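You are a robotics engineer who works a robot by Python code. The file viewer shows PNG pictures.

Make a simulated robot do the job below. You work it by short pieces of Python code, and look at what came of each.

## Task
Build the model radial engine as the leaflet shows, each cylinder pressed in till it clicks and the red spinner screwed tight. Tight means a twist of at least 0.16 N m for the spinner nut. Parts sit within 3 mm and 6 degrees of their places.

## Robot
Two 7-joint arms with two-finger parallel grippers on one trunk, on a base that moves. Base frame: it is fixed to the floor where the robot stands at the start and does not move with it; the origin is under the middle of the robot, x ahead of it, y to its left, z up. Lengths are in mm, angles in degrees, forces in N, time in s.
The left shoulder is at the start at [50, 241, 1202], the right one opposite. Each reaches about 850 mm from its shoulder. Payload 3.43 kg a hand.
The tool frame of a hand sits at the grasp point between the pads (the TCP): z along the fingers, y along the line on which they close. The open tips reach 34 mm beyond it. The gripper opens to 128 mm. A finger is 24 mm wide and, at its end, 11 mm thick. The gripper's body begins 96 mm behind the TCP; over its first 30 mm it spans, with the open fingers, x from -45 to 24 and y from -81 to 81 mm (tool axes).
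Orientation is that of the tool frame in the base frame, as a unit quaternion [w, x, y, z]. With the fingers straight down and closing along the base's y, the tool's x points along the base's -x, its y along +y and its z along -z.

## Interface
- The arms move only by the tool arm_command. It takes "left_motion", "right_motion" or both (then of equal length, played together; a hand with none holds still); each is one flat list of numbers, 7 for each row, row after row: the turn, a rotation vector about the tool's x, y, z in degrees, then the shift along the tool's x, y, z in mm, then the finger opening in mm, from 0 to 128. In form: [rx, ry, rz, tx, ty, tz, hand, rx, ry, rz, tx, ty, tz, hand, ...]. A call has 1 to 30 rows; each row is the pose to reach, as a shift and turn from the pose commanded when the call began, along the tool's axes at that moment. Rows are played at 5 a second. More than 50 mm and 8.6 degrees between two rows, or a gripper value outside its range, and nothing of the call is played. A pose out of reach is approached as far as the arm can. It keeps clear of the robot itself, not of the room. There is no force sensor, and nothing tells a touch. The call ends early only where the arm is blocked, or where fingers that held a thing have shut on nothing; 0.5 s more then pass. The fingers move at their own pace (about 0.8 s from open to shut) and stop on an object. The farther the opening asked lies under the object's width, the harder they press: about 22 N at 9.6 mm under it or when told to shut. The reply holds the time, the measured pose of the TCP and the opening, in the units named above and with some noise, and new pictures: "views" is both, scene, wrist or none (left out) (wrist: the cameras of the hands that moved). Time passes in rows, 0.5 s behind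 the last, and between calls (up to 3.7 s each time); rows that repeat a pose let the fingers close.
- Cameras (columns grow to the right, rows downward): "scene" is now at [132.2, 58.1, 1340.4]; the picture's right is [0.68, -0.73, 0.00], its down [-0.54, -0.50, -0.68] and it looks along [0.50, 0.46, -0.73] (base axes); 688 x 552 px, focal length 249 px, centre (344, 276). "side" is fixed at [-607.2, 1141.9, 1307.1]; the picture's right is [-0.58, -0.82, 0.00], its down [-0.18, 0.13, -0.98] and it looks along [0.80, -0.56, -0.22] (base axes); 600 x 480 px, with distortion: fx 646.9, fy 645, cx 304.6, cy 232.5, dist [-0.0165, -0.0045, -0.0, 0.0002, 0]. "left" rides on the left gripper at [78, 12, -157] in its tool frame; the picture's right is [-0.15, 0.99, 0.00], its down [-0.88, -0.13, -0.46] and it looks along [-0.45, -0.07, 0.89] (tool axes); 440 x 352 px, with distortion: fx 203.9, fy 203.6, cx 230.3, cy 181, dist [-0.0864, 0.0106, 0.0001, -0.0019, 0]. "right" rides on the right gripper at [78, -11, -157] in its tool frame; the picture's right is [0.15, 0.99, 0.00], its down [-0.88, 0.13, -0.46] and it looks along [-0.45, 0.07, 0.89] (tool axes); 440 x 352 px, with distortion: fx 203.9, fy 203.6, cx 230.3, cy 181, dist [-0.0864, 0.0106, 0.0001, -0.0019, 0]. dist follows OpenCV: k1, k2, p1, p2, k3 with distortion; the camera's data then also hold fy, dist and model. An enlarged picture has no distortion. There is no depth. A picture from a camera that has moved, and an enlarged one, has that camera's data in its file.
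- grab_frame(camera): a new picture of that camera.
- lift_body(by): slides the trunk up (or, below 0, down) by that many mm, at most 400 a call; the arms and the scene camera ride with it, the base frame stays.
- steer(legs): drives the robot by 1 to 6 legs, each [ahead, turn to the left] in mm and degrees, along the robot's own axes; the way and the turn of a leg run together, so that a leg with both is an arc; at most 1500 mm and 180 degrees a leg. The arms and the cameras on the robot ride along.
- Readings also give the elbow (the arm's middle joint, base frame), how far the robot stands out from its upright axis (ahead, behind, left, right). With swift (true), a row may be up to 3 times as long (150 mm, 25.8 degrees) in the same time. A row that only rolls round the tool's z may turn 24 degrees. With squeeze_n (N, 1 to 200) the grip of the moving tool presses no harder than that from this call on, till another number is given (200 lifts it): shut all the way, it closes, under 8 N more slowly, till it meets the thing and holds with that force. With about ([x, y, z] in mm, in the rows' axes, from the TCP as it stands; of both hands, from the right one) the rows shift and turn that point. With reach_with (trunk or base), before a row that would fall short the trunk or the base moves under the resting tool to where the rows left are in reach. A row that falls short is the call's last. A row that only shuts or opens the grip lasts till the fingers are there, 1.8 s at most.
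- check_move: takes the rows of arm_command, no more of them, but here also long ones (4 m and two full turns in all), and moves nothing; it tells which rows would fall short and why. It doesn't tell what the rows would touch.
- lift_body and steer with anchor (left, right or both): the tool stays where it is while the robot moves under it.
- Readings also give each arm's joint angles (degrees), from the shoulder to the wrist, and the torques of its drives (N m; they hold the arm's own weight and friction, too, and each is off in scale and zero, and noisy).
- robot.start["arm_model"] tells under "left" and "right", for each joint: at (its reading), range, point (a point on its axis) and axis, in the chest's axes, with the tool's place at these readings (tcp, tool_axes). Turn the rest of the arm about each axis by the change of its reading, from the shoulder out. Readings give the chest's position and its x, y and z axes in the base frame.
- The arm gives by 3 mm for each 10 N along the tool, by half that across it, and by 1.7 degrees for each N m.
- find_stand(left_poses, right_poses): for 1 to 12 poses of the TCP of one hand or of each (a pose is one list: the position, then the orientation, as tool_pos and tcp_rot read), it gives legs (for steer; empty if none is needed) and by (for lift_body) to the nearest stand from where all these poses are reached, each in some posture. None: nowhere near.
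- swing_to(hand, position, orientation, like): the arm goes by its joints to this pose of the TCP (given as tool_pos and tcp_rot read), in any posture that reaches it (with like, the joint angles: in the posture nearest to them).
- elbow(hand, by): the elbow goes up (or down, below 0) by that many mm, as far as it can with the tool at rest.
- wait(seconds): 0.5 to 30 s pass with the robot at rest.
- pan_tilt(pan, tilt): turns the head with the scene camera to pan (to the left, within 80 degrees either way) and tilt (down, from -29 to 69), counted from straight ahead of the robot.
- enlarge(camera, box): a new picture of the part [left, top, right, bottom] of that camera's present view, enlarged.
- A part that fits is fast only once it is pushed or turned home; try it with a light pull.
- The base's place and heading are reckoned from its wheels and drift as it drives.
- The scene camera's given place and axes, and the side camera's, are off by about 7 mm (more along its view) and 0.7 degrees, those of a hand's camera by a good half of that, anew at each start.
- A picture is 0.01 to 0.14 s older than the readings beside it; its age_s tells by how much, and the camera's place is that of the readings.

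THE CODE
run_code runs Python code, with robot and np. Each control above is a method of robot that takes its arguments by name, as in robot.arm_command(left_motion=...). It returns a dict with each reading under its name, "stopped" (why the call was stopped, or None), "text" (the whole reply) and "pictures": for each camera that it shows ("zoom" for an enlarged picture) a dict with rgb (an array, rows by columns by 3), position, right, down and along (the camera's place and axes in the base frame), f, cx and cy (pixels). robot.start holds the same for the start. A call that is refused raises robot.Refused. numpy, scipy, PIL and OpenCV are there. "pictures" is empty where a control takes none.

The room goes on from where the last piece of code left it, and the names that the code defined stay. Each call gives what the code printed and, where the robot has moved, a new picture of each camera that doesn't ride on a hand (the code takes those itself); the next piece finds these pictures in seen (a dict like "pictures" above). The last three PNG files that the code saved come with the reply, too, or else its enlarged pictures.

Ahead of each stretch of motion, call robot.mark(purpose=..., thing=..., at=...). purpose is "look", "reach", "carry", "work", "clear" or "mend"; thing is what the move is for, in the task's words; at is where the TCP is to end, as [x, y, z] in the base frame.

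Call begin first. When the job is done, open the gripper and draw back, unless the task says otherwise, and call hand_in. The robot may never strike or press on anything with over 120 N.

Request:
begin()

```text
The code runs in /workdir/runs/start0.
t: 0.0
left_tool_pos: [245.4, 365.9, 1224.7]
left_tcp_rot: [0.0, 0.0, 1.0, 0.0]
left_opening: 128.2
left_joint angles: [24.0, 119.2, 15.0, 118.3, -44.5, 108.4, -146.4]
left_joint torques: [1.68, 7.79, 4.8, -3.94, -0.01, 0.05, 0.08]
left_elbow: [5.8, 508.9, 1353.7]
right_tool_pos: [369.8, 47.9, 1217.4]
right_tcp_rot: [0.001, 0.0, 1.0, 0.0]
right_opening: 128.1
right_joint angles: [120.1, 2.0, -79.1, 77.9, 118.1, -106.4, 82.9]
right_joint torques: [14.23, 2.95, 3.16, -2.52, 0.12, 0.02, 0.08]
right_elbow: [318.6, -233.6, 1358.9]
trunk travel left (down, up): [-373.0, 28.0]
robot x, y, heading: [1.0, -0.2, 0.1]
stands out: [415.0, 280.0, 583.0, 296.0]
chest position: [0.4, 0.2, 1201.7]
chest axes: [[1.0, 0.0, 0.0], [0.0, 1.0, 0.0], [0.0, 0.0, 1.0]]
head pan, tilt: [43.0, 47.1]
at 0 s; pictures: scene, side
```

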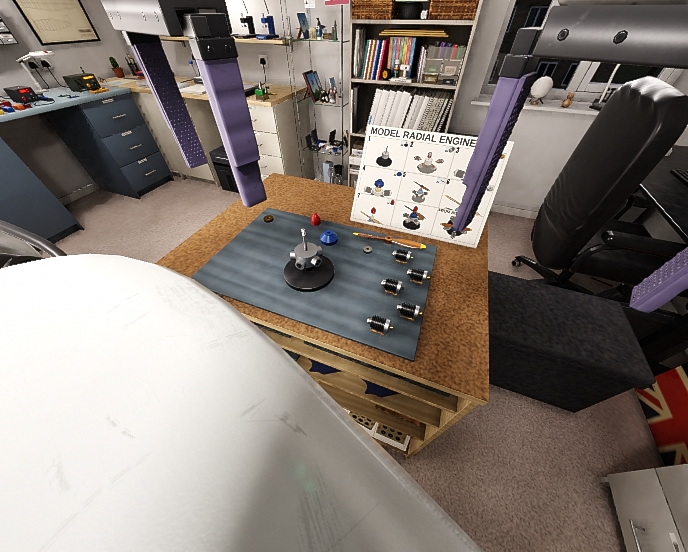

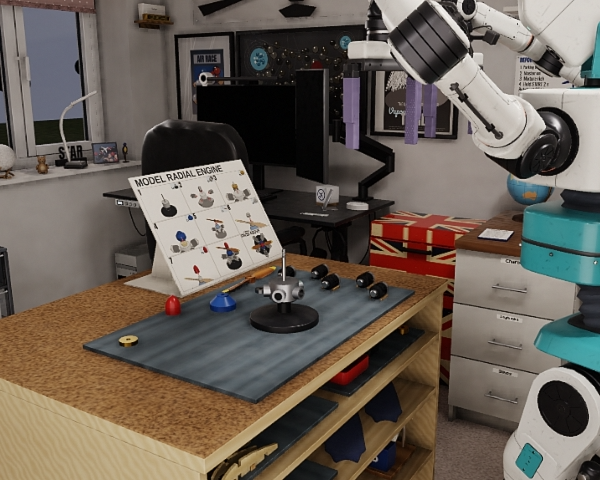

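```python
print(robot.start.keys())
print(robot.start['arm_model'])
from PIL import Image
def save(p,name):
    Image.fromarray(np.asarray(p['rgb']).astype(np.uint8)).save(name)
r=robot.enlarge(camera='scene',box=[345,120,520,255]); print(r['text']); print({k:v for k,v in r['pictures']['zoom'].items() if k!='rgb'}, r['pictures']['zoom']['rgb'].shape)
save(r['pictures']['zoom'],'a.png')
r=robot.enlarge(camera='side',box=[125,155,290,300]); save(r['pictures']['zoom'],'b.png')
r=robot.enlarge(camera='scene',box=[250,195,450,345]); save(r['pictures']['zoom'],'c.png')
```

```text
dict_keys(['stopped', 'text', 't', 'left_tool_pos', 'left_tcp_rot', 'left_opening', 'left_joint angles', 'left_joint torques', 'left_elbow', 'right_tool_pos', 'right_tcp_rot', 'right_opening', 'right_joint angles', 'right_joint torques', 'right_elbow', 'trunk travel left (down, up)', 'robot x, y, heading', 'stands out', 'chest position', 'chest axes', 'head pan, tilt', 'pictures', 'arm_model'])
{'left': {'at': [23.96, 119.21, 15.04, 118.33, -44.52, 108.38, -146.38], 'range': [[-66.0, 170.0], [-23.0, 147.0], [-147.0, 147.0], [2.0, 144.0], [-164.0, 164.0], [-115.0, 115.0], [-172.0, 172.0]], 'point': [[50.0, 176.8, 0.0], [50.0, 241.2, 0.0], [31.6, 322.3, 41.5], [4.4, 509.2, 150.2], [84.2, 472.9, 194.1], [245.4, 365.7, 258.5], [245.4, 365.7, 203.5]], 'axis': [[0.0, -1.0, 0.0], [0.9138, 0.0, 0.4061], [0.1982, -0.8728, -0.446], [0.5794, 0.4713, -0.6649], [-0.7899, 0.5256, -0.3158], [0.5538, 0.8326, 0.0006], [-0.0007, -0.0002, 1.0]], 'slides': [False, False, False, False, False, False, False], 'tcp': [245.5, 365.7, 22.5], 'tool_axes': [[-1.0, 0.0002, -0.0007], [0.0002, 1.0, 0.0002], [0.0007, 0.0002, -1.0]]}, 'right': {'at': [120.07, 2.03, -79.13, 77.89, 118.09, -106.36, 82.92], 'range': [[-66.0, 170.0], [-23.0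, 147.0], [-147.0, 147.0], [2.0, 144.0], [-164.0, 164.0], [-115.0, 115.0], [-172.0, 172.0]], 'point': [[50.0, -176.7, 0.0], [50.0, -241.1, 0.0], [130.4, -244.4, 46.6], [316.8, -232.5, 158.9], [345.4, -145.9, 194.9], [369.6, 48.3, 252.4], [369.6, 48.3, 197.4]], 'axis': [[0.0, -1.0, 0.0], [0.5011, 0.0, -0.8654], [0.8649, -0.0355, 0.5008], [-0.4979, -0.1885, 0.8465], [0.1185, 0.9521, 0.2817], [0.9923, -0.1235, -0.0001], [-0.0001, 0.0001, -1.0]], 'slides': [False, False, False, False, False, False, False], 'tcp': [369.5, 48.3, 16.4], 'tool_axes': [[-1.0, 0.0002, 0.0001], [0.0002, 1.0, 0.0001], [-0.0001, 0.0001, -1.0]]}}
3.93 times; it has an f, cx and cy of its own
{'position': array([ 132.2,   58.1, 1340.4]), 'right': array([ 0.6821, -0.7313,  0.    ]), 'down': array([-0.5356, -0.4995, -0.6809]), 'along': array([ 0.498 ,  0.4644, -0.7323]), 'f': 980.0, 'cx': -3.9, 'cy': 623.9, 'age_s': 0.048} (552, 688, 3)
at 0 s; pictures: a.png, b.png, c.png
```

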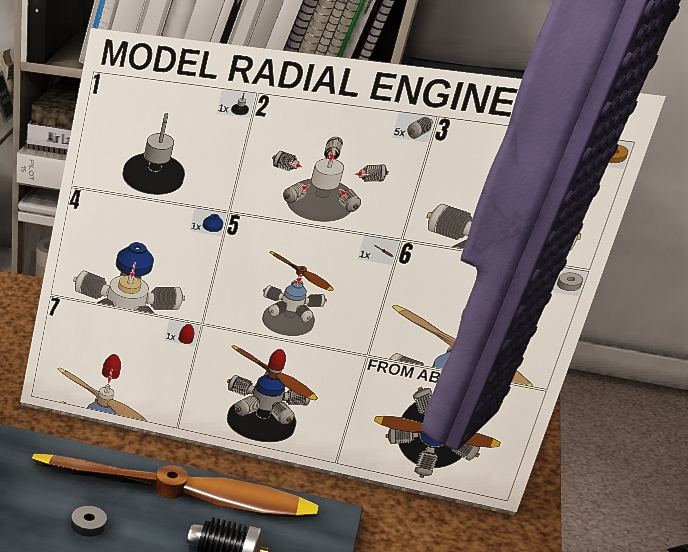

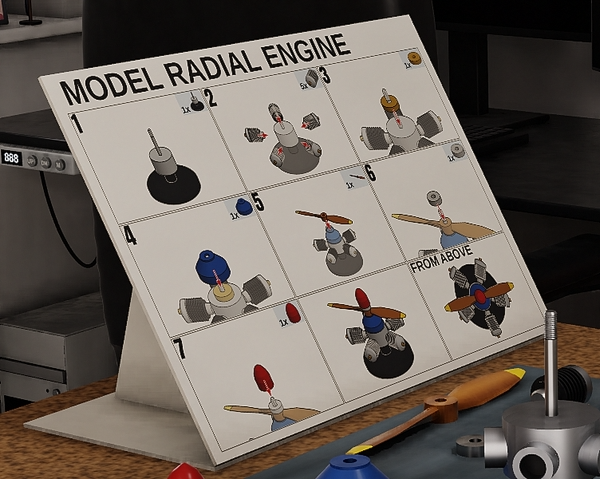

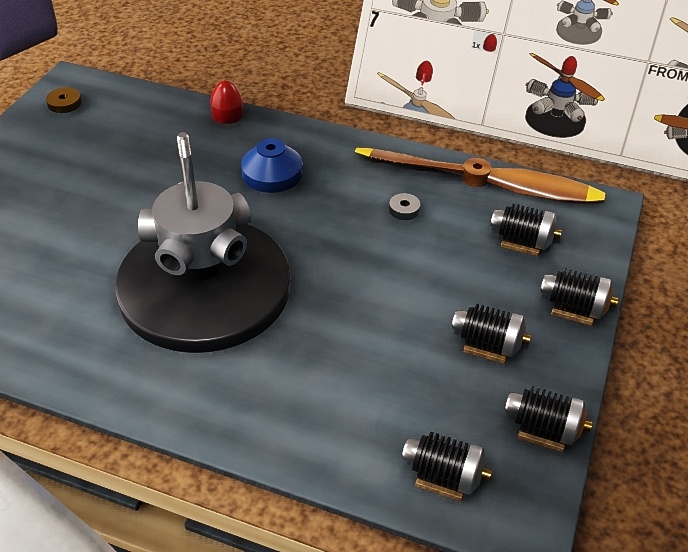

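```python
def zoom(cam,box,name=None):
    r=robot.enlarge(camera=cam,box=box); p=r['pictures']['zoom']
    if name: save(p,name)
    return p
p=zoom('side',[175,165,260,235],'a.png')
p=zoom('side',[165,210,250,285],'b.png')
p=zoom('side',[215,200,285,265],'c.png')
```

```text
at 0 s; pictures: a.png, b.png, c.png
```

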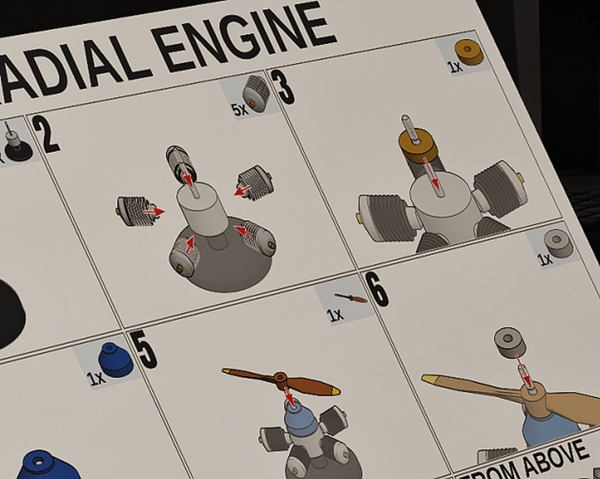

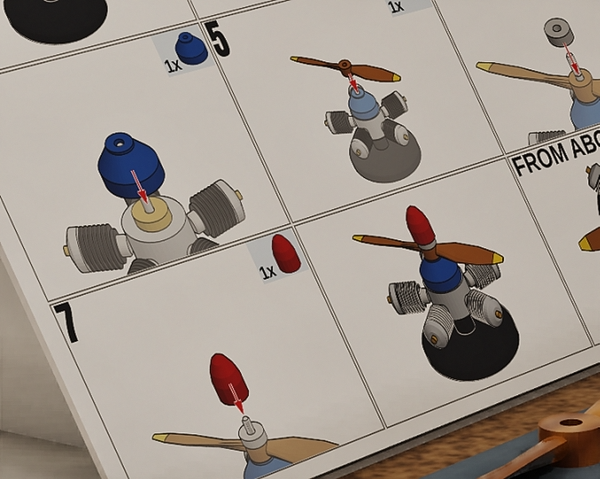

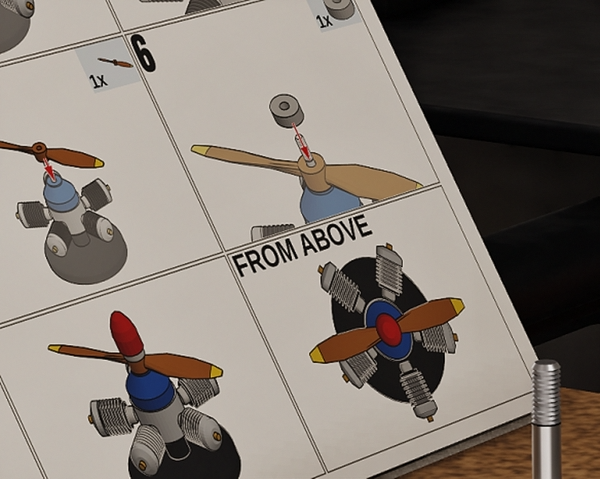

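```python
p=zoom('scene',[395,135,470,195],'a.png')
p=zoom('scene',[352,160,442,232],'b.png')
p=zoom('scene',[395,185,480,253],'c.png')
```

```text
at 0 s; pictures: a.png, b.png, c.png
```

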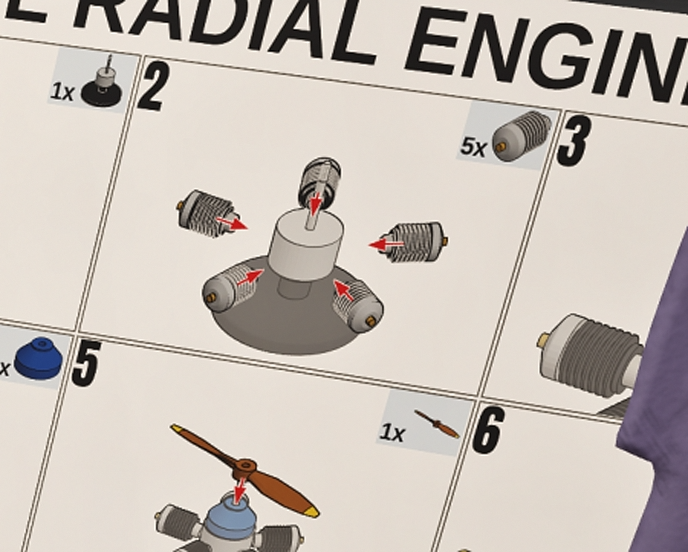

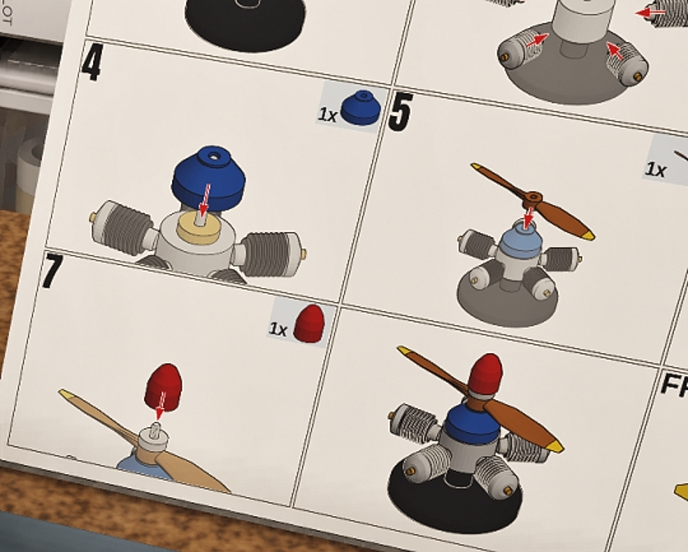

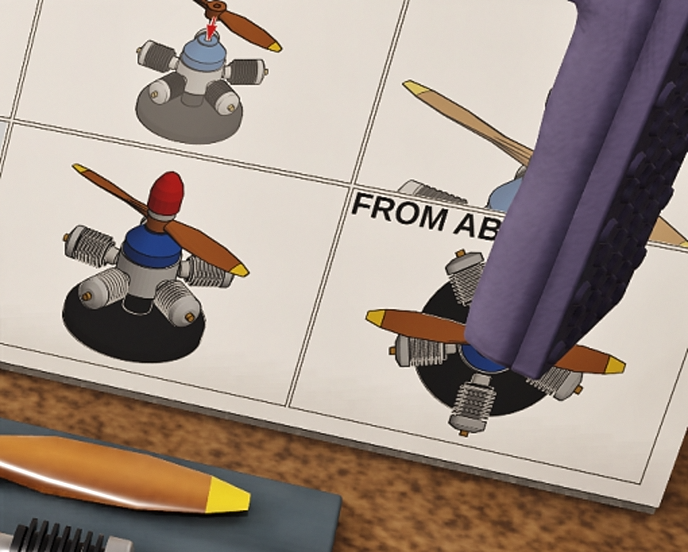

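```python
Z={}
Z['s_case']=zoom('scene',[268,220,353,296],'a.png')
Z['d_case']=zoom('side',[230,240,340,340],'b.png')
Z['d_cyl']=zoom('side',[300,245,400,315],'c.png')
for k,p in Z.items(): print(k,{a:b for a,b in p.items() if a!='rgb'})
```

```text
s_case {'position': array([ 132.2,   58.1, 1340.4]), 'right': array([ 0.6821, -0.7313,  0.    ]), 'down': array([-0.5356, -0.4995, -0.6809]), 'along': array([ 0.498 ,  0.4644, -0.7323]), 'f': 1810.5, 'cx': 587.3, 'cy': 406.7, 'age_s': 0.048}
d_case {'position': array([-607.2, 1141.9, 1307.1]), 'right': array([-0.5779, -0.8161,  0.    ]), 'down': array([-0.1791,  0.1268, -0.9756]), 'along': array([ 0.7962, -0.5638, -0.2195]), 'f': 3085.9, 'cx': 393.4, 'cy': -36.2, 'age_s': 0.113}
d_cyl {'position': array([-607.2, 1141.9, 1307.1]), 'right': array([-0.5779, -0.8161,  0.    ]), 'down': array([-0.1791,  0.1268, -0.9756]), 'along': array([ 0.7962, -0.5638, -0.2195]), 'f': 3877.4, 'cx': 27.6, 'cy': -46.4, 'age_s': 0.113}
at 0 s; pictures: a.png, b.png, c.png
```

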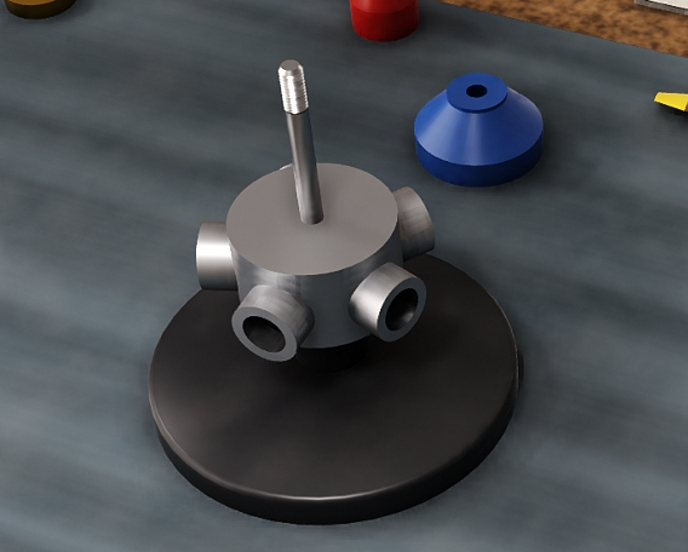

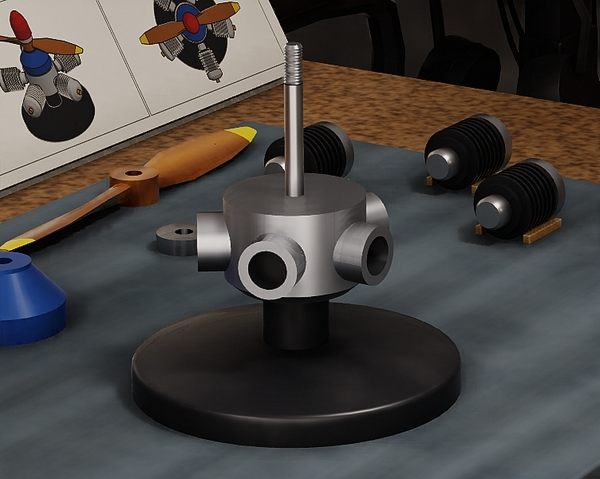

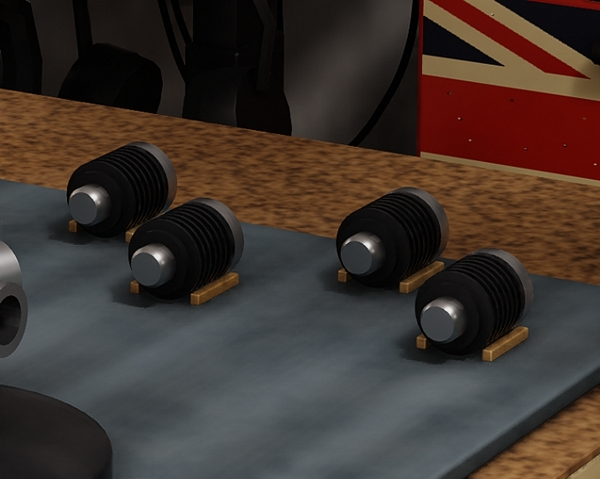

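```python
for h,n in (('left','a.png'),('right','b.png')):
    r=robot.grab_frame(camera=h); p=r['pictures'][h]; Z[h+'0']=p
    Image.fromarray(p['rgb']).resize((880,704),Image.LANCZOS).save(n)
    print({a:b for a,b in p.items() if a!='rgb'})
Z['s_cyl']=zoom('scene',[345,243,460,340],'c.png')
```

```text
{'position': array([ 168.5,  377.4, 1380.5]), 'right': array([1.462e-01, 9.893e-01, 1.000e-04]), 'down': array([ 0.8801, -0.1301,  0.4567]), 'along': array([ 0.4518, -0.0666, -0.8896]), 'f': 203.9, 'cx': 230.3, 'cy': 181.0, 'fy': 203.6, 'dist': array([-0.0864,  0.0106,  0.0001, -0.0019,  0.    ]), 'model': 'radial', 'age_s': 0.037}
{'position': array([ 291.8,   37.3, 1376.8]), 'right': array([-1.457e-01,  9.894e-01, -3.000e-04]), 'down': array([0.8805, 0.1298, 0.4559]), 'along': array([ 0.4511,  0.0661, -0.89  ]), 'f': 203.9, 'cx': 230.3, 'cy': 181.0, 'fy': 203.6, 'dist': array([-0.0864,  0.0106,  0.0001, -0.0019,  0.    ]), 'model': 'radial', 'age_s': 0.028}
at 0 s; pictures: a.png, b.png, c.png
```

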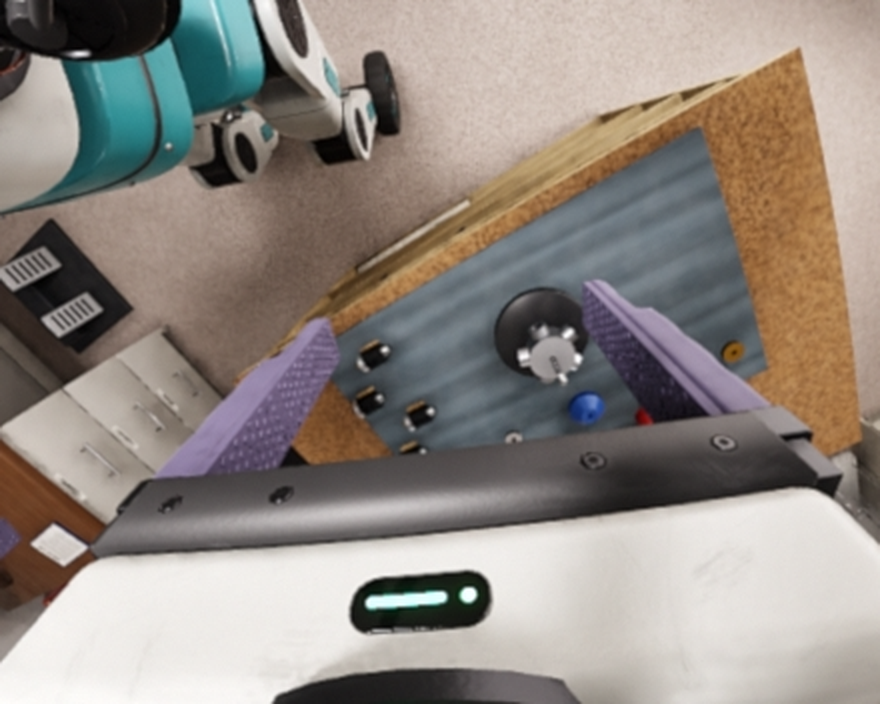

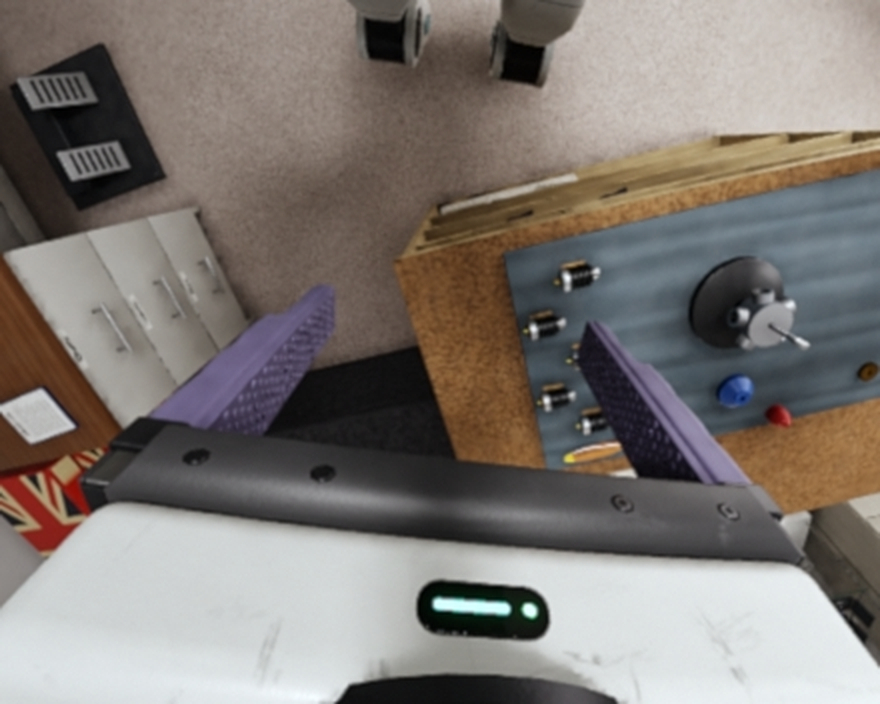

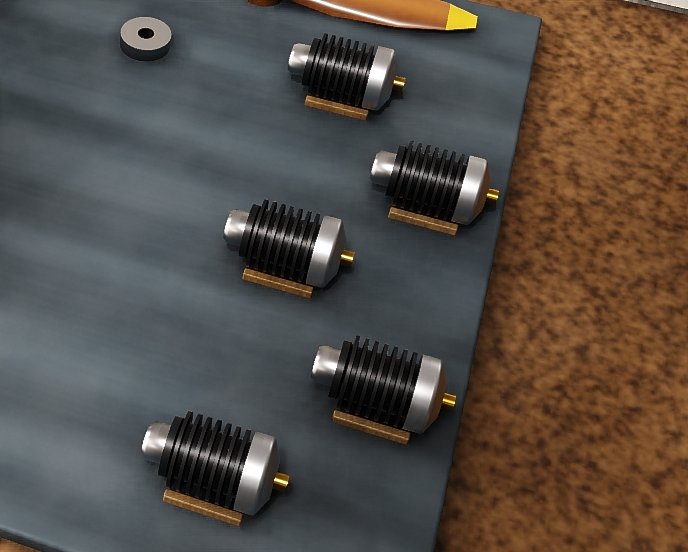

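```python
import cv2
from scipy.spatial.transform import Rotation as Rot, Slerp
from scipy.optimize import least_squares
np.set_printoptions(precision=2,suppress=True,linewidth=160)
def ray(p,u,v):
    if 'dist' in p and p['dist'] is not None:
        K=np.array([[p['f'],0,p['cx']],[0,p.get('fy',p['f']),p['cy']],[0,0,1]])
        x,y=cv2.undistortPoints(np.array([[[u,v]]],float),K,np.array(p['dist'],float))[0,0]
    else: x,y=(u-p['cx'])/p['f'],(v-p['cy'])/p['f']
    d=np.array(p['right'])*x+np.array(p['down'])*y+np.array(p['along'])
    return np.array(p['position'],float),d/np.linalg.norm(d)
def proj(p,X):
    X=np.atleast_2d(X)-p['position']
    x=X@p['right']/(X@p['along']); y=X@p['down']/(X@p['along'])
    if 'dist' in p and p['dist'] is not None:
        k1,k2,p1,p2,k3=p['dist']; r2=x*x+y*y; c=1+k1*r2+k2*r2*r2+k3*r2**3
        x,y=x*c+2*p1*x*y+p2*(r2+2*x*x), y*c+p1*(r2+2*y*y)+2*p2*x*y
    return np.stack([x*p['f']+p['cx'],y*p.get('fy',p['f'])+p['cy']],1)
def onz(p,u,v,z):
    o,d=ray(p,u,v); return o+d*(z-o[2])/d[2]
def tri(obs):
    A=np.zeros((3,3));b=np.zeros(3);rs=[ray(*o) for o in obs]
    for o,d in rs:
        M=np.eye(3)-np.outer(d,d);A+=M;b+=M@o
    X=np.linalg.solve(A,b)
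    return X,np.array([np.linalg.norm(np.cross(X-o,d)) for o,d in rs])
Z['l_case']=zoom('left',[238,137,326,217],'a.png')
Z['r_case']=zoom('right',[335,122,440,218],'b.png')
Z['r_cyl']=zoom('right',[240,120,340,236],'c.png')
for k in ('l_case','r_case','r_cyl'): print(k,{a:b for a,b in Z[k].items() if a!='rgb'},Z[k]['rgb'].shape)
```

```text
l_case {'position': array([ 168.5,  377.4, 1380.5]), 'right': array([0.15, 0.99, 0.  ]), 'down': array([ 0.88, -0.13,  0.46]), 'along': array([ 0.45, -0.07, -0.89]), 'f': 870.4, 'cx': -6.3, 'cy': 192.9, 'age_s': 0.037} (351, 440, 3)
r_case {'position': array([ 291.8,   37.3, 1376.8]), 'right': array([-0.15,  0.99, -0.  ]), 'down': array([0.88, 0.13, 0.46]), 'along': array([ 0.45,  0.07, -0.89]), 'f': 665.9, 'cx': -339.9, 'cy': 216.0, 'age_s': 0.028} (351, 440, 3)
r_cyl {'position': array([ 291.8,   37.3, 1376.8]), 'right': array([-0.15,  0.99, -0.  ]), 'down': array([0.88, 0.13, 0.46]), 'along': array([ 0.45,  0.07, -0.89]), 'f': 593.9, 'cx': 39.8, 'cy': 184.5, 'age_s': 0.028} (351, 440, 3)
at 0 s; pictures: a.png, b.png, c.png
```

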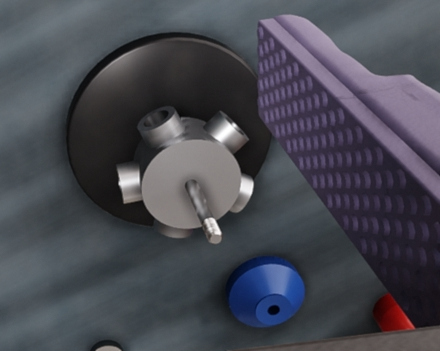

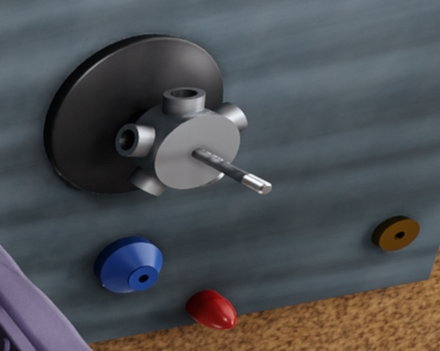

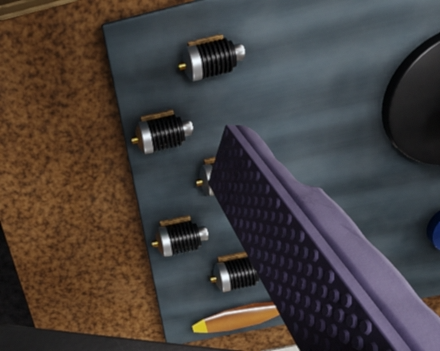

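```python
S0=robot.start['pictures']['scene']; D0=robot.start['pictures']['side']
print('shaft top',tri([(Z['s_case'],289.5,65),(Z['d_case'],293.5,44),(Z['l_case'],215.5,239),(Z['r_case'],268,189)]))
print('shaft top',tri([(Z['s_case'],289.5,65),(Z['d_case'],293.5,44)]))
print('shaft top',tri([(Z['l_case'],215.5,239),(Z['r_case'],268,189)]))
print('case top',tri([(Z['s_case'],312,217),(Z['d_case'],295,194),(Z['l_case'],191,185),(Z['r_case'],197,151)]))
print('blue top',tri([(Z['s_case'],476.5,91),(Z['d_case'],4,261),(Z['l_case'],273.5,310),(Z['r_case'],143.5,278)]))
print('mat corner near right',tri([(S0,415,358),(D0,415,290),(Z['r_cyl'],103,25)]))
print('mat corner far left',tri([(S0,268,208),(D0,83,345)]))
print('mat corner near left',tri([(S0,192,277),(D0,254,400),(Z['left0'],350,64)]))
print('table corner near right',tri([(S0,489,399),(D0,447,279),(Z['right0'],197.5,130)]))
print('table corner near left',tri([(D0,205,457),(Z['left0'],400,24)]))
```

```text
shaft top (array([416.87, 458.33, 987.69]), array([ 2.62, 11.09,  4.48,  6.32]))
shaft top (array([421.48, 459.59, 990.36]), array([6.24, 6.24]))
shaft top (array([416.15, 459.96, 979.02]), array([0.77, 0.77]))
case top (array([416.53, 457.79, 923.72]), array([ 2.89, 11.09,  3.91,  6.86]))
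blue top (array([554.71, 521.7 , 868.7 ]), array([ 4.24, 11.73,  3.93,  6.99]))
mat corner near right (array([399.67, 109.3 , 849.46]), array([4.51, 7.76, 4.15]))
mat corner far left (array([541.31, 827.74, 835.96]), array([5.97, 5.97]))
mat corner near left (array([179.34, 676.26, 837.77]), array([7.6 , 3.15, 9.84]))
table corner near right (array([429.1 , -31.47, 844.29]), array([7.83, 8.93, 3.7 ]))
table corner near left (array([ 93.47, 803.38, 827.34]), array([3.57, 3.57]))
at 0 s; pictures: none, as the robot has not moved
```

```python
th=np.radians(21.3); N=np.array([np.cos(th),np.sin(th),0]); L=np.array([-np.sin(th),np.cos(th),0])
Z['s_parts']=zoom('scene',[255,200,345,255],'a.png')
Z['s_prop']=zoom('scene',[345,215,435,270],'b.png')
Z['d_parts']=zoom('side',[110,270,245,360],'c.png')
zc=839
for n,(u,v,dz) in dict(ring=(268.5,218,5),spin=(315.5,221,5),blue=(329,233,27),washer=(367.5,249,6),prop=(388.5,238.5,12),propL=(353,234,6),propR=(426,247,6),
    c1=(402,256,17),c2=(418,275,17),c3=(392,286,17),c4=(408,311,17),c5=(379,324,17),leafL=(350,220,0),leafR=(476,248,0)).items():
    X=onz(S0,u,v,zc+dz); print(n,X,'ahead %.0f left %.0f'%(X@N,X@L))
for n,p,u,v,z in (('lw',Z['left0'],200,62,70),('lw2',Z['left0'],175,81,100),('rw',Z['left0'],112,93,100),('lw',Z['right0'],262,42,100),('rw',Z['right0'],195,33,100),
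                 ('tablefoot',Z['right0'],218,102,0),('tablefoot',Z['right0'],358,68,0),('tablefoot',Z['left0'],300,57,0),('tablefoot',Z['left0'],177,133,0),
                 ('drawers',Z['right0'],97,104,0),('drawers',Z['right0'],125,160,0),('trunkbox',Z['right0'],210,173,0)):
    X=onz(p,u,v,z); print(n,X,'ahead %.0f left %.0f'%(X@N,X@L))
```

```text
ring [492.06 751.88 844.  ] ahead 732 left 522
spin [591.17 619.41 844.  ] ahead 776 left 362
blue [556.05 516.84 866.  ] ahead 706 left 280
washer [598.83 396.28 845.  ] ahead 702 left 152
prop [676.33 375.88 851.  ] ahead 767 left 105
propL [623.81 476.95 845.  ] ahead 754 left 218
propR [727.4  271.98 845.  ] ahead 777 left -11
c1 [632.31 297.08 856.  ] ahead 697 left 47
c2 [598.71 223.64 856.  ] ahead 639 left -9
c3 [519.82 251.68 856.  ] ahead 576 left 46
c4 [482.04 178.94 856.  ] ahead 514 left -8
c5 [407.47 207.09 856.  ] ahead 455 left 45
leafL [681.53 541.89 839.  ] ahead 832 left 257
leafR [835.05 160.   839.  ] ahead 836 left -154
lw [ 54.18 220.94  70.  ] ahead 131 left 186
lw2 [130.86  61.94 100.  ] ahead 144 left 10
rw [ 128.14 -331.55  100.  ] ahead -1 left -355
lw [ 80.   179.47 100.  ] ahead 140 left 138
rw [  90.28 -181.22  100.  ] ahead 18 left -202
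tablefoot [438.21 -20.81   0.  ] ahead 401 left -179
tablefoot [ 90.61 812.37  -0.  ] ahead 380 left 724
tablefoot [102.   811.64   0.  ] ahead 390 left 719
tablefoot [450.15 -32.65   0.  ] ahead 408 left -194
drawers [ 550.57 -815.49    0.  ] ahead 217 left -960
drawers [ 930.43 -651.97    0.  ] ahead 630 left -945
trunkbox [945.39 -19.64   0.  ] ahead 874 left -362
at 0 s; pictures: a.png, b.png, c.png
```

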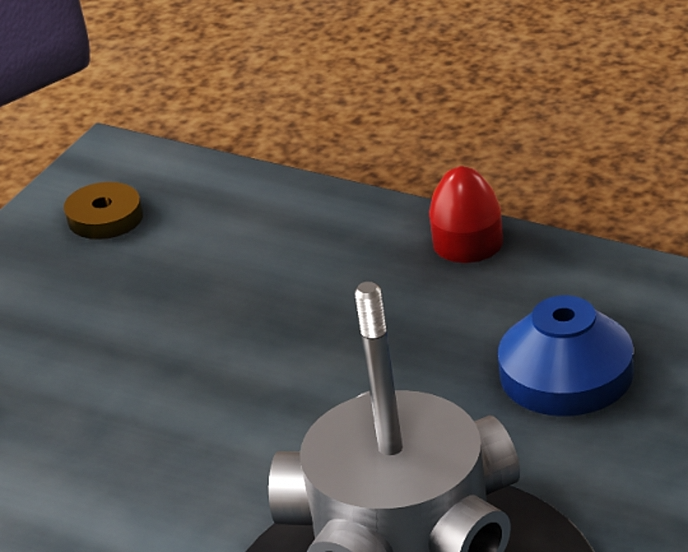

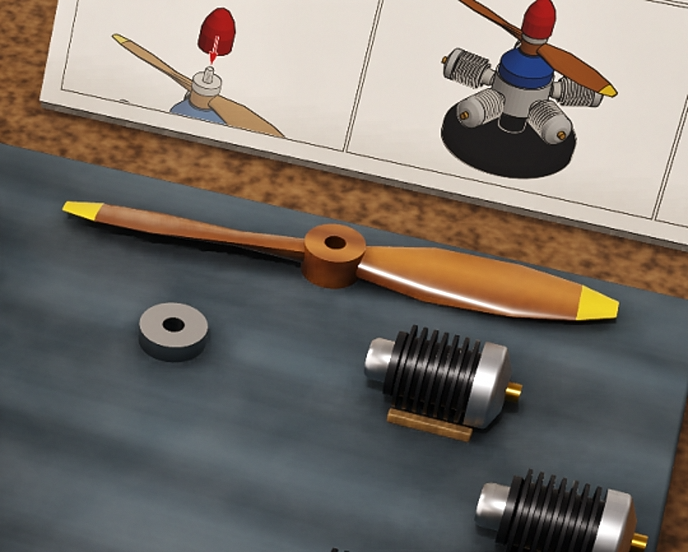

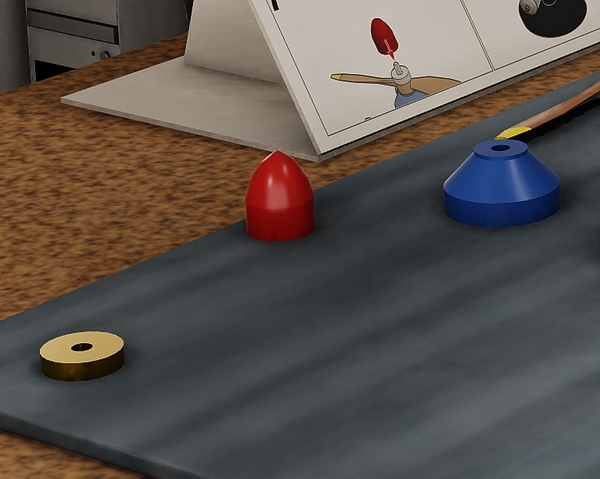

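```python
def big(p,name,s=2):
    im=Image.fromarray(np.asarray(p['rgb']).astype(np.uint8)); im.resize((int(im.width*s),int(im.height*s)),Image.LANCZOS).save(name)
Z['l_base']=zoom('left',[40,0,215,120]); big(Z['l_base'],'a.png')
Z['r_base']=zoom('right',[165,0,305,112]); big(Z['r_base'],'b.png')
Z['d_base']=zoom('side',[350,180,600,480],'c.png')
```

```text
at 0 s; pictures: a.png, b.png, c.png
```

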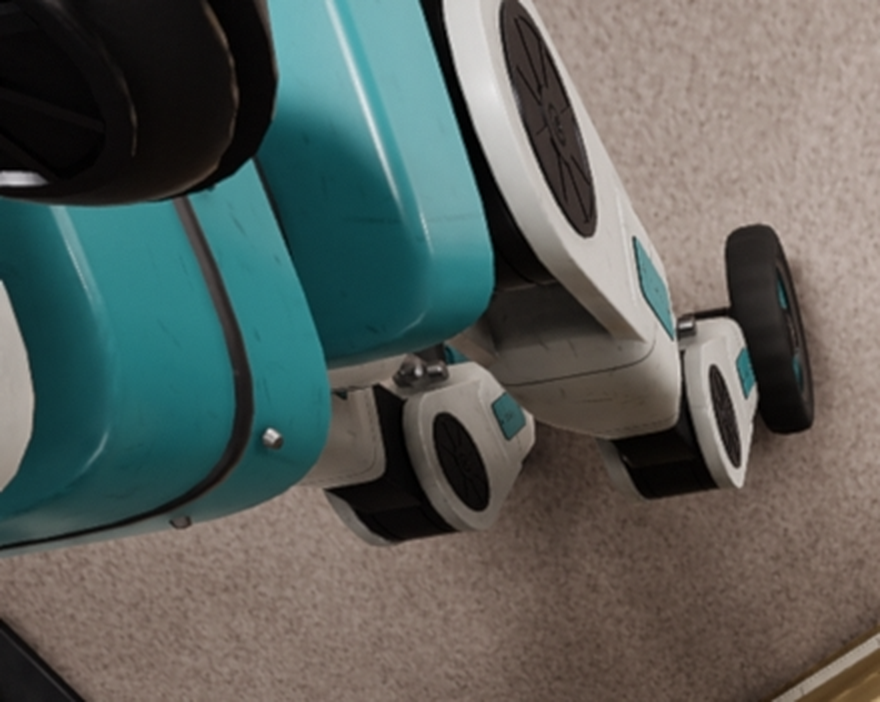

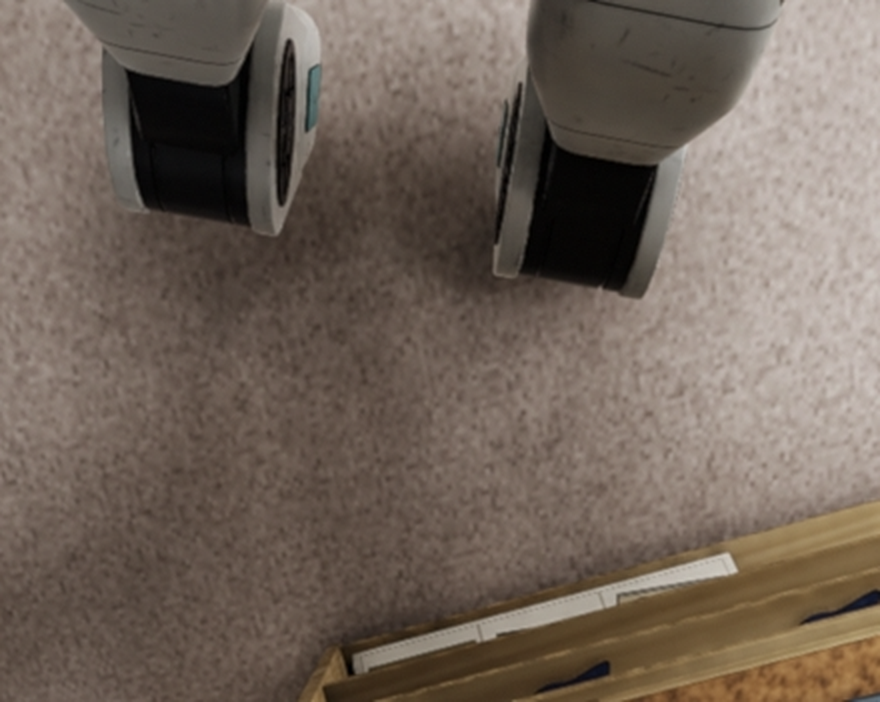

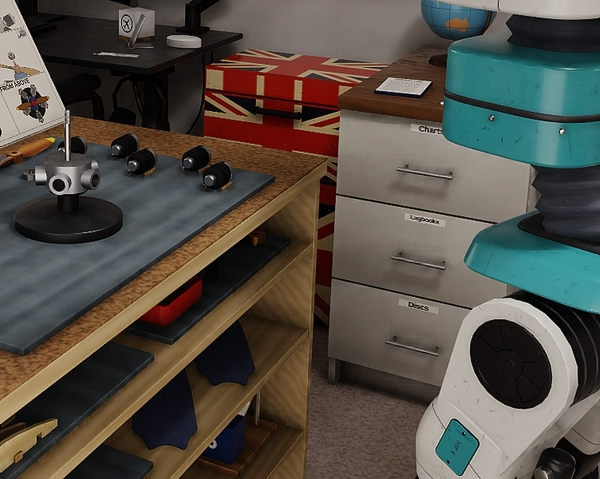

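```python
lb,rb=Z['l_base'],Z['r_base']
print('L knee outer',tri([(lb,740/2,487/2),(rb,640/2,297/2)]))
print('L knee inner',tri([(lb,635/2,498/2),(rb,497/2,275/2)]))
print('R knee inner',tri([(lb,478/2,530/2),(rb,275/2,235/2)]))
print('R knee outer',tri([(lb,375/2,545/2),(rb,125/2,208/2)]))
print('wheel',onz(lb,800/2,432/2,90),onz(lb,760/2,226/2,100),onz(lb,792/2,335/2,85))
print('waist',tri([(lb,272/2,438/2),(Z['d_base'],562,131)]),tri([(lb,180/2,522/2),(Z['d_base'],491,117)]))
print('hip',tri([(lb,470/2,320/2),(Z['d_base'],520,290)]))
AM=robot.start['arm_model']
def fk(h,q):
    m=AM[h]; R=np.eye(3); t=np.zeros(3); pts=[]
    for i in range(7):
        p=np.array(m['point'][i]); a=np.array(m['axis'][i]); a=a/np.linalg.norm(a)
        pts.append(R@p+t)
        Ri=Rot.from_rotvec(a*np.radians(q[i]-m['at'][i])).as_matrix()
        t=R@(p-Ri@p)+t; R=R@Ri
    return R@np.array(m['tcp'])+t, R@np.array(m['tool_axes']).T, pts
for h in ('left','right'):
    print(fk(h,[0,0,0,0,0,0,0]))
def Rdown(yaw):  # tool x (camera side) points to heading yaw
    c,s=np.cos(np.radians(yaw)),np.sin(np.radians(yaw))
    x=np.array([c,s,0]);z=np.array([0,0,-1.]);return np.stack([x,np.cross(z,x),z],1)
def quat(R):
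    x,y,z,w=Rot.from_matrix(R).as_quat(); return [float(w),float(x),float(y),float(z)]
def q2R(q): return Rot.from_quat([q[1],q[2],q[3],q[0]]).as_matrix()
def pose(p,R): return [float(a) for a in p]+quat(R)
R0=Rdown(201.3)
r=robot.find_stand(left_poses=[pose([492,752,874],R0),pose([591,619,874],R0),pose([556,517,874],R0),pose([417,458,1030],R0)],
                   right_poses=[pose([676,376,874],R0),pose([599,396,874],R0),pose([407,207,880],R0),pose([450,520,930],R0),pose([417,458,1030],R0)])
print(r['text'])
```

```text
L knee outer (array([138.74, 179.65, 428.5 ]), array([3.32, 3.32]))
L knee inner (array([136.59,  77.01, 424.55]), array([0.55, 0.55]))
R knee inner (array([140.8 , -75.84, 443.84]), array([0.52, 0.52]))
R knee outer (array([ 140.4 , -175.73,  450.01]), array([1., 1.]))
wheel [ 82.82 202.25  90.  ] [-125.49  203.6   100.  ] [-19.81 214.69  85.  ]
waist (array([ 67.24,  58.14, 963.2 ]), array([56.37, 56.37])) (array([124.8 ,  48.17, 980.44]), array([16.35, 16.35]))
hip (array([ 33.58, 114.44, 800.63]), array([23.79, 23.79]))
(array([  49.99,  241.24, -845.94]), array([[-1.,  0., -0.],
       [ 0.,  1.,  0.],
       [ 0.,  0., -1.]]), [array([ 50. , 176.8,   0. ]), array([ 50. , 241.2,   0. ]), array([ 50.04, 241.25, -92.94]), array([  70.  ,  241.2 , -309.94]), array([  49.98,  241.26, -405.92]), array([  50.  ,  241.22, -609.94]), array([  50.02,  241.26, -664.94])])
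(array([  50.02, -241.15, -845.97]), array([[-1.,  0.,  0.],
       [ 0.,  1., -0.],
       [-0., -0., -1.]]), [array([  50. , -176.7,    0. ]), array([  50. , -241.1,    0. ]), array([  50.04, -241.11,  -92.99]), array([  70.03, -241.14, -310.01]), array([  50.04, -241.05, -406.  ]), array([  50.09, -241.1 , -609.97]), array([  50.09, -241.11, -664.97])])
legs: None
by: None
at 0 s; pictures: scene, side
```

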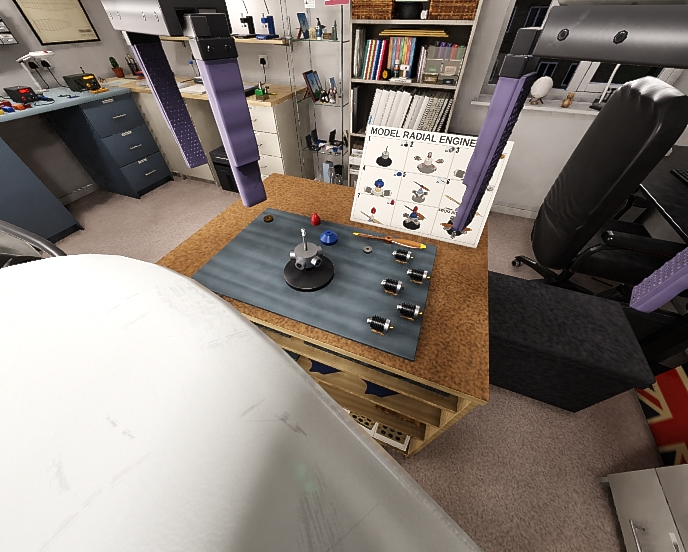

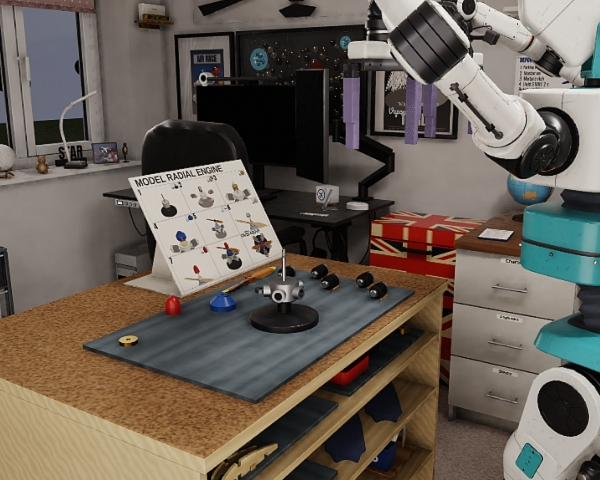

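```python
from scipy.ndimage import map_coordinates, gaussian_filter
EZ=np.array([0,0,1.])
def hd(a): return np.array([np.cos(np.radians(a)),np.sin(np.radians(a)),0.])
def basis(a):
    u=np.cross(a,[0.13,0.21,0.97] if abs(a[2])<0.8 else [1,0,0]);u/=np.linalg.norm(u);return u,np.cross(a,u)
def corr(p,e):
    # e: 3 shifts (mm) and 3 turns (deg) in the camera's own axes
    M=np.stack([p['right'],p['down'],p['along']],1); U,_,Vt=np.linalg.svd(M); M=U@Vt
    M2=M@Rot.from_rotvec(np.radians(e[3:6])).as_matrix()
    q=dict(p); q['position']=p['position']+M@np.asarray(e[:3]); q['right'],q['down'],q['along']=M2.T; return q
# a solid: (P0, axis, length, r0, r1, flags) ; flags: '0' rim at start, '1' rim at end, 's' outline, 'o' hides things
def hidden(X,o,solids,sh=0.35):
    d=o-X; d/=np.linalg.norm(d,axis=1)[:,None]
    ts=np.concatenate([np.arange(0.8,30,0.8),np.arange(30,150,2.)])
    Q=X[:,None,:]+d[:,None,:]*ts[None,:,None]; h=np.zeros(len(X),bool)
    for P,a,l,r0,r1,fl in solids:
        if 'o' not in fl: continue
        W=Q-P; s=W@a; rr=np.sqrt(np.maximum((W*W).sum(2)-s*s,0))
        h|=((s>sh*0.5)&(s<l-sh*0.5)&(rr<r0+(r1-r0)*s/l-sh)).any(1)
    return h
def samples(solids,o,ns=None,step=1.2):
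    Xs=[];Ts=[];ids=[];n2=[];k=0
    for i,(P,a,l,r0,r1,fl) in enumerate(solids):
        u,v=basis(a)
        for c,s,r in (('0',0,r0),('1',l,r1)):
            if c in fl:
                n=ns[k] if ns else int(np.clip(2*np.pi*r/step,20,140)); k+=1; n2.append(n)
                t=np.arange(n)*2*np.pi/n
                Xs.append(P+a*s+r*(np.outer(np.cos(t),u)+np.outer(np.sin(t),v))); Ts.append(np.outer(-np.sin(t),u)+np.outer(np.cos(t),v)); ids+=[i]*n
        if 's' in fl:
            w=o-P; h=w@a; wp=w-h*a; D=np.linalg.norm(wp); e1=wp/D; e2=np.cross(a,e1)
            c=np.clip((r0+(r1-r0)*h/l)/D,-1,1); sn=np.sqrt(1-c*c)
            n=ns[k] if ns else int(np.clip(l/step,2,50)); k+=1; n2.append(n)
            t=(np.arange(n)+.5)/n
            for sg in (1,-1):
                e=c*e1+sg*sn*e2
                X=P+np.outer(t*l,a)+np.outer(r0+(r1-r0)*t,e)
                if sn==0: X=X+1e4
                Xs.append(X); T=a*l+e*(r1-r0); Ts.append(np.tile(T/np.linalg.norm(T),(n,1))); ids+=[i]*n
    return np.vstack(Xs),np.vstack(Ts),np.array(ids),n2
def purple(p):
    im=gaussian_filter(p['rgb'].astype(float),(1.2,1.2,0))+2
    m=(im[...,2]>im[...,1]*1.16)&(im[...,0]>im[...,1]*1.04)&(im[...,2]>im[...,0]*1.03)&(im[...,2]>22)
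    m=cv2.morphologyEx(m.astype(np.uint8),cv2.MORPH_OPEN,np.ones((5,5),np.uint8))
    return cv2.morphologyEx(m,cv2.MORPH_CLOSE,np.ones((9,9),np.uint8))
def edges(p,solids,rng,thr=2.0):
    X,T,ids,ns=samples(solids,p['position'])
    uv=proj(p,X); t=proj(p,X+0.05*T)-uv; t/=np.linalg.norm(t,axis=1)[:,None]+1e-12; n=np.stack([-t[:,1],t[:,0]],1)
    H,W=p['rgb'].shape[:2]
    ok=(uv[:,0]>3)&(uv[:,0]<W-4)&(uv[:,1]>3)&(uv[:,1]<H-4)&(X[:,2]<5000)
    ok[ok]=~hidden(X[ok],p['position'],solids)
    ui=np.clip(uv.round().astype(int),0,[W-1,H-1])
    ok&=p['_m'][ui[:,1],ui[:,0]]==0
    idx=np.where(ok)[0]; s=np.arange(-rng-1,rng+1.01,0.25)
    P=uv[idx][:,None,:]+n[idx][:,None,:]*s[None,:,None]
    prof=sum(np.stack([map_coordinates(p['_g'][...,c],[P[...,1]+k*t[idx,1:2],P[...,0]+k*t[idx,0:1]],order=1,mode='nearest') for c in range(3)],2) for k in (-1,0,1))/3
    g=np.linalg.norm(prof[:,4:]-prof[:,:-4],axis=2); s2=s[2:-2]
    j=(g*np.exp(-0.5*(s2/(1.2*rng))**2)*((g>=np.roll(g,1,1))&(g>=np.roll(g,-1,1)))).argmax(1); a=np.arange(len(idx)); gm=g[a,j]
    good=(j>0)&(j<len(s2)-1)&(gm>thr); j=np.clip(j,1,len(s2)-2)
    den=g[a,j-1]-2*g[a,j]+g[a,j+1]; off=s2[j]+0.25*np.clip(0.5*(g[a,j-1]-g[a,j+1])/np.where(abs(den)<1e-9,-1e-9,den),-.5,.5)
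    idx2=idx[good]
    return dict(idx=idx2,ns=ns,pt=uv[idx2]+n[idx2]*off[good][:,None],n=n[idx2],w=np.minimum(gm[good]/14,1),vis=idx,uv=uv)
def prep(p):
    if '_g' not in p:
        p['_g']=gaussian_filter(np.sqrt(p['rgb'].astype(float)+8)*16,(0.7,0.7,0)); p['_m']=cv2.erode(purple(p),np.ones((3,3),np.uint8))
    return p
def fit(views,par,sig,rngs=(6,4,2.5,2),verbose=True):
    # views: list of (picture, camfun(par)->6 errors, modelfun(par)->solids); sig: prior sigma of the free parameters
    keys=list(sig); x0=np.array([par[k] for k in keys],float); sg=np.array([sig[k] if np.isscalar(sig[k]) else sig[k][1] for k in keys],float)
    mu=np.array([par[k] if np.isscalar(sig[k]) else sig[k][0] for k in keys],float); x=x0.copy()
    for v in views: prep(v[0])
    def P(x): d=dict(par); d.update(zip(keys,x)); return d
    for rng in rngs:
        d=P(x); E=[edges(corr(p,cf(d)),mf(d),rng) for p,cf,mf in views]
        def res(x,split=False):
            d=P(x); out=[]
            for (p,cf,mf),e in zip(views,E):
                q=corr(p,cf(d)); X=samples(mf(d),q['position'],e['ns'])[0][e['idx']]
                r=((proj(q,X)-e['pt'])*e['n']).sum(1) if len(X) else np.zeros(0)
                if split: out.append(r); continue
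                c=rng/4; out.append(np.sign(r)*c*np.sqrt(np.log1p((r/c)**2))*e['w'])
            return out if split else np.concatenate(out+[(x-mu)/sg])
        s=least_squares(res,x,x_scale=np.minimum(sg,1),max_nfev=12); x=s.x
    sd=np.sqrt(np.diag(np.linalg.inv(s.jac.T@s.jac)))
    if verbose:
        print('median px',[(len(r),round(float(np.median(abs(r))),2)) for r in res(x,True) if len(r)])
        print(', '.join('%s=%.2f(%.2f)'%(k,v,e) for k,v,e in zip(keys,x,sd) if not k.startswith('_')))
    return P(x)
def overlay(p,e,solids,s=2,crop=True,col=(0,255,0)):
    prep(p); q=corr(p,e); E=edges(q,solids,2)
    im=cv2.resize((255*(p['rgb']/255.)**0.75).astype(np.uint8),None,fx=s,fy=s,interpolation=cv2.INTER_CUBIC)
    uv=(E['uv'][E['vis']]+0.5)*s-0.5
    for u,v in uv: cv2.circle(im,(int(round(u)),int(round(v))),1,col,-1)
    if crop and len(uv):
        a=np.maximum(uv.min(0)-25*s,0).astype(int);b=(uv.max(0)+25*s).astype(int); im=im[a[1]:b[1],a[0]:b[0]]
    return im
def sheet(ims,name,h=520,cols=2):
    ims=[cv2.resize(np.ascontiguousarray(i),None,fx=min(h/i.shape[0],1.3*h/i.shape[1]),fy=min(h/i.shape[0],1.3*h/i.shape[1]),interpolation=cv2.INTER_AREA if i.shape[0]>h else cv2.INTER_CUBIC) for i in ims]
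    w=max(i.shape[1] for i in ims); rows=(len(ims)+cols-1)//cols; S=np.zeros((rows*(h+2),min(cols,len(ims))*w,3),np.uint8)
    for k,i in enumerate(ims): S[k//cols*(h+2):k//cols*(h+2)+i.shape[0],k%cols*w:k%cols*w+i.shape[1]]=i
    Image.fromarray(S).save(name)
def show(views,d,name='a.png',**k): sheet([overlay(p,cf(d),mf(d)) for p,cf,mf in views],name,**k)
def case(d,foot=True):
    C=np.array([d['x'],d['y'],d['z']])   # middle of the crankcase's top face
    S=[(C-EZ*d['H'],EZ,d['H'],d['R'],d['R'],'1so'),(C,EZ,d['sl']-16,d['sr'],d['sr'],'so'),(C+EZ*(d['sl']-16),EZ,15,d['sr'],d['sr'],'so'),(C+EZ*(d['sl']-1),EZ,1,d['sr'],d['sr']-1,'1o')]
    for k in range(5):
        a=hd(d['yaw']+72*k); P=C-EZ*d['dz']
        S+=[(P+a*(d['R']-4),a,d['Rb']-d['R']+4,d['rb'],d['rb'],'1so'),(P+a*(d['Rb']-1),a,1,d['ri'],d['ri'],'1')]
    if foot: S+=[(C-EZ*d['Hm'],EZ,d['fh'],d['fr'],d['fr'],'0so'),(C-EZ*d['Hm'],EZ,d['fh'],d['fr'],d['fr'],'1')]
    return S
def camf(n): return lambda d:[d.get(n+str(i),0.) for i in range(6)]
# first guesses from hand-picked points
sc=Z['s_case']; C=onz(sc,312,217,921); print(C,np.linalg.norm(onz(sc,398,213,921)-C))
for u,v in ((264,333),(402,308)):
    X=onz(sc,u,v,903); print(X-C,np.degrees(np.arctan2(*(X-C)[1::-1])),np.hypot(*(X-C)[:2]))
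dc=Z['d_case']; k=np.linalg.norm(C-dc['position'])/dc['f']; print(k,'R',71*k,'foot',165*k,'boss',31*k,'bore',20*k,'shaft',9*k,150*k/0.96,'Hm',(390-194)*k/0.95)
```

```text
[417.99 456.55 921.  ] 30.06580862530855
[-38.72 -16.46 -18.  ] -156.96867204414306 42.07235859855363
[  1.99 -42.03 -18.  ] -87.2912379691912 42.07296432752319
0.41874646660514403 R 29.730999128965227 foot 69.09316698984877 boss 12.981140464759465 bore 8.37492933210288 shaft 3.768718199446296 65.42913540705375 Hm 86.39400784695604
at 0 s; pictures: none, as the robot has not moved
```

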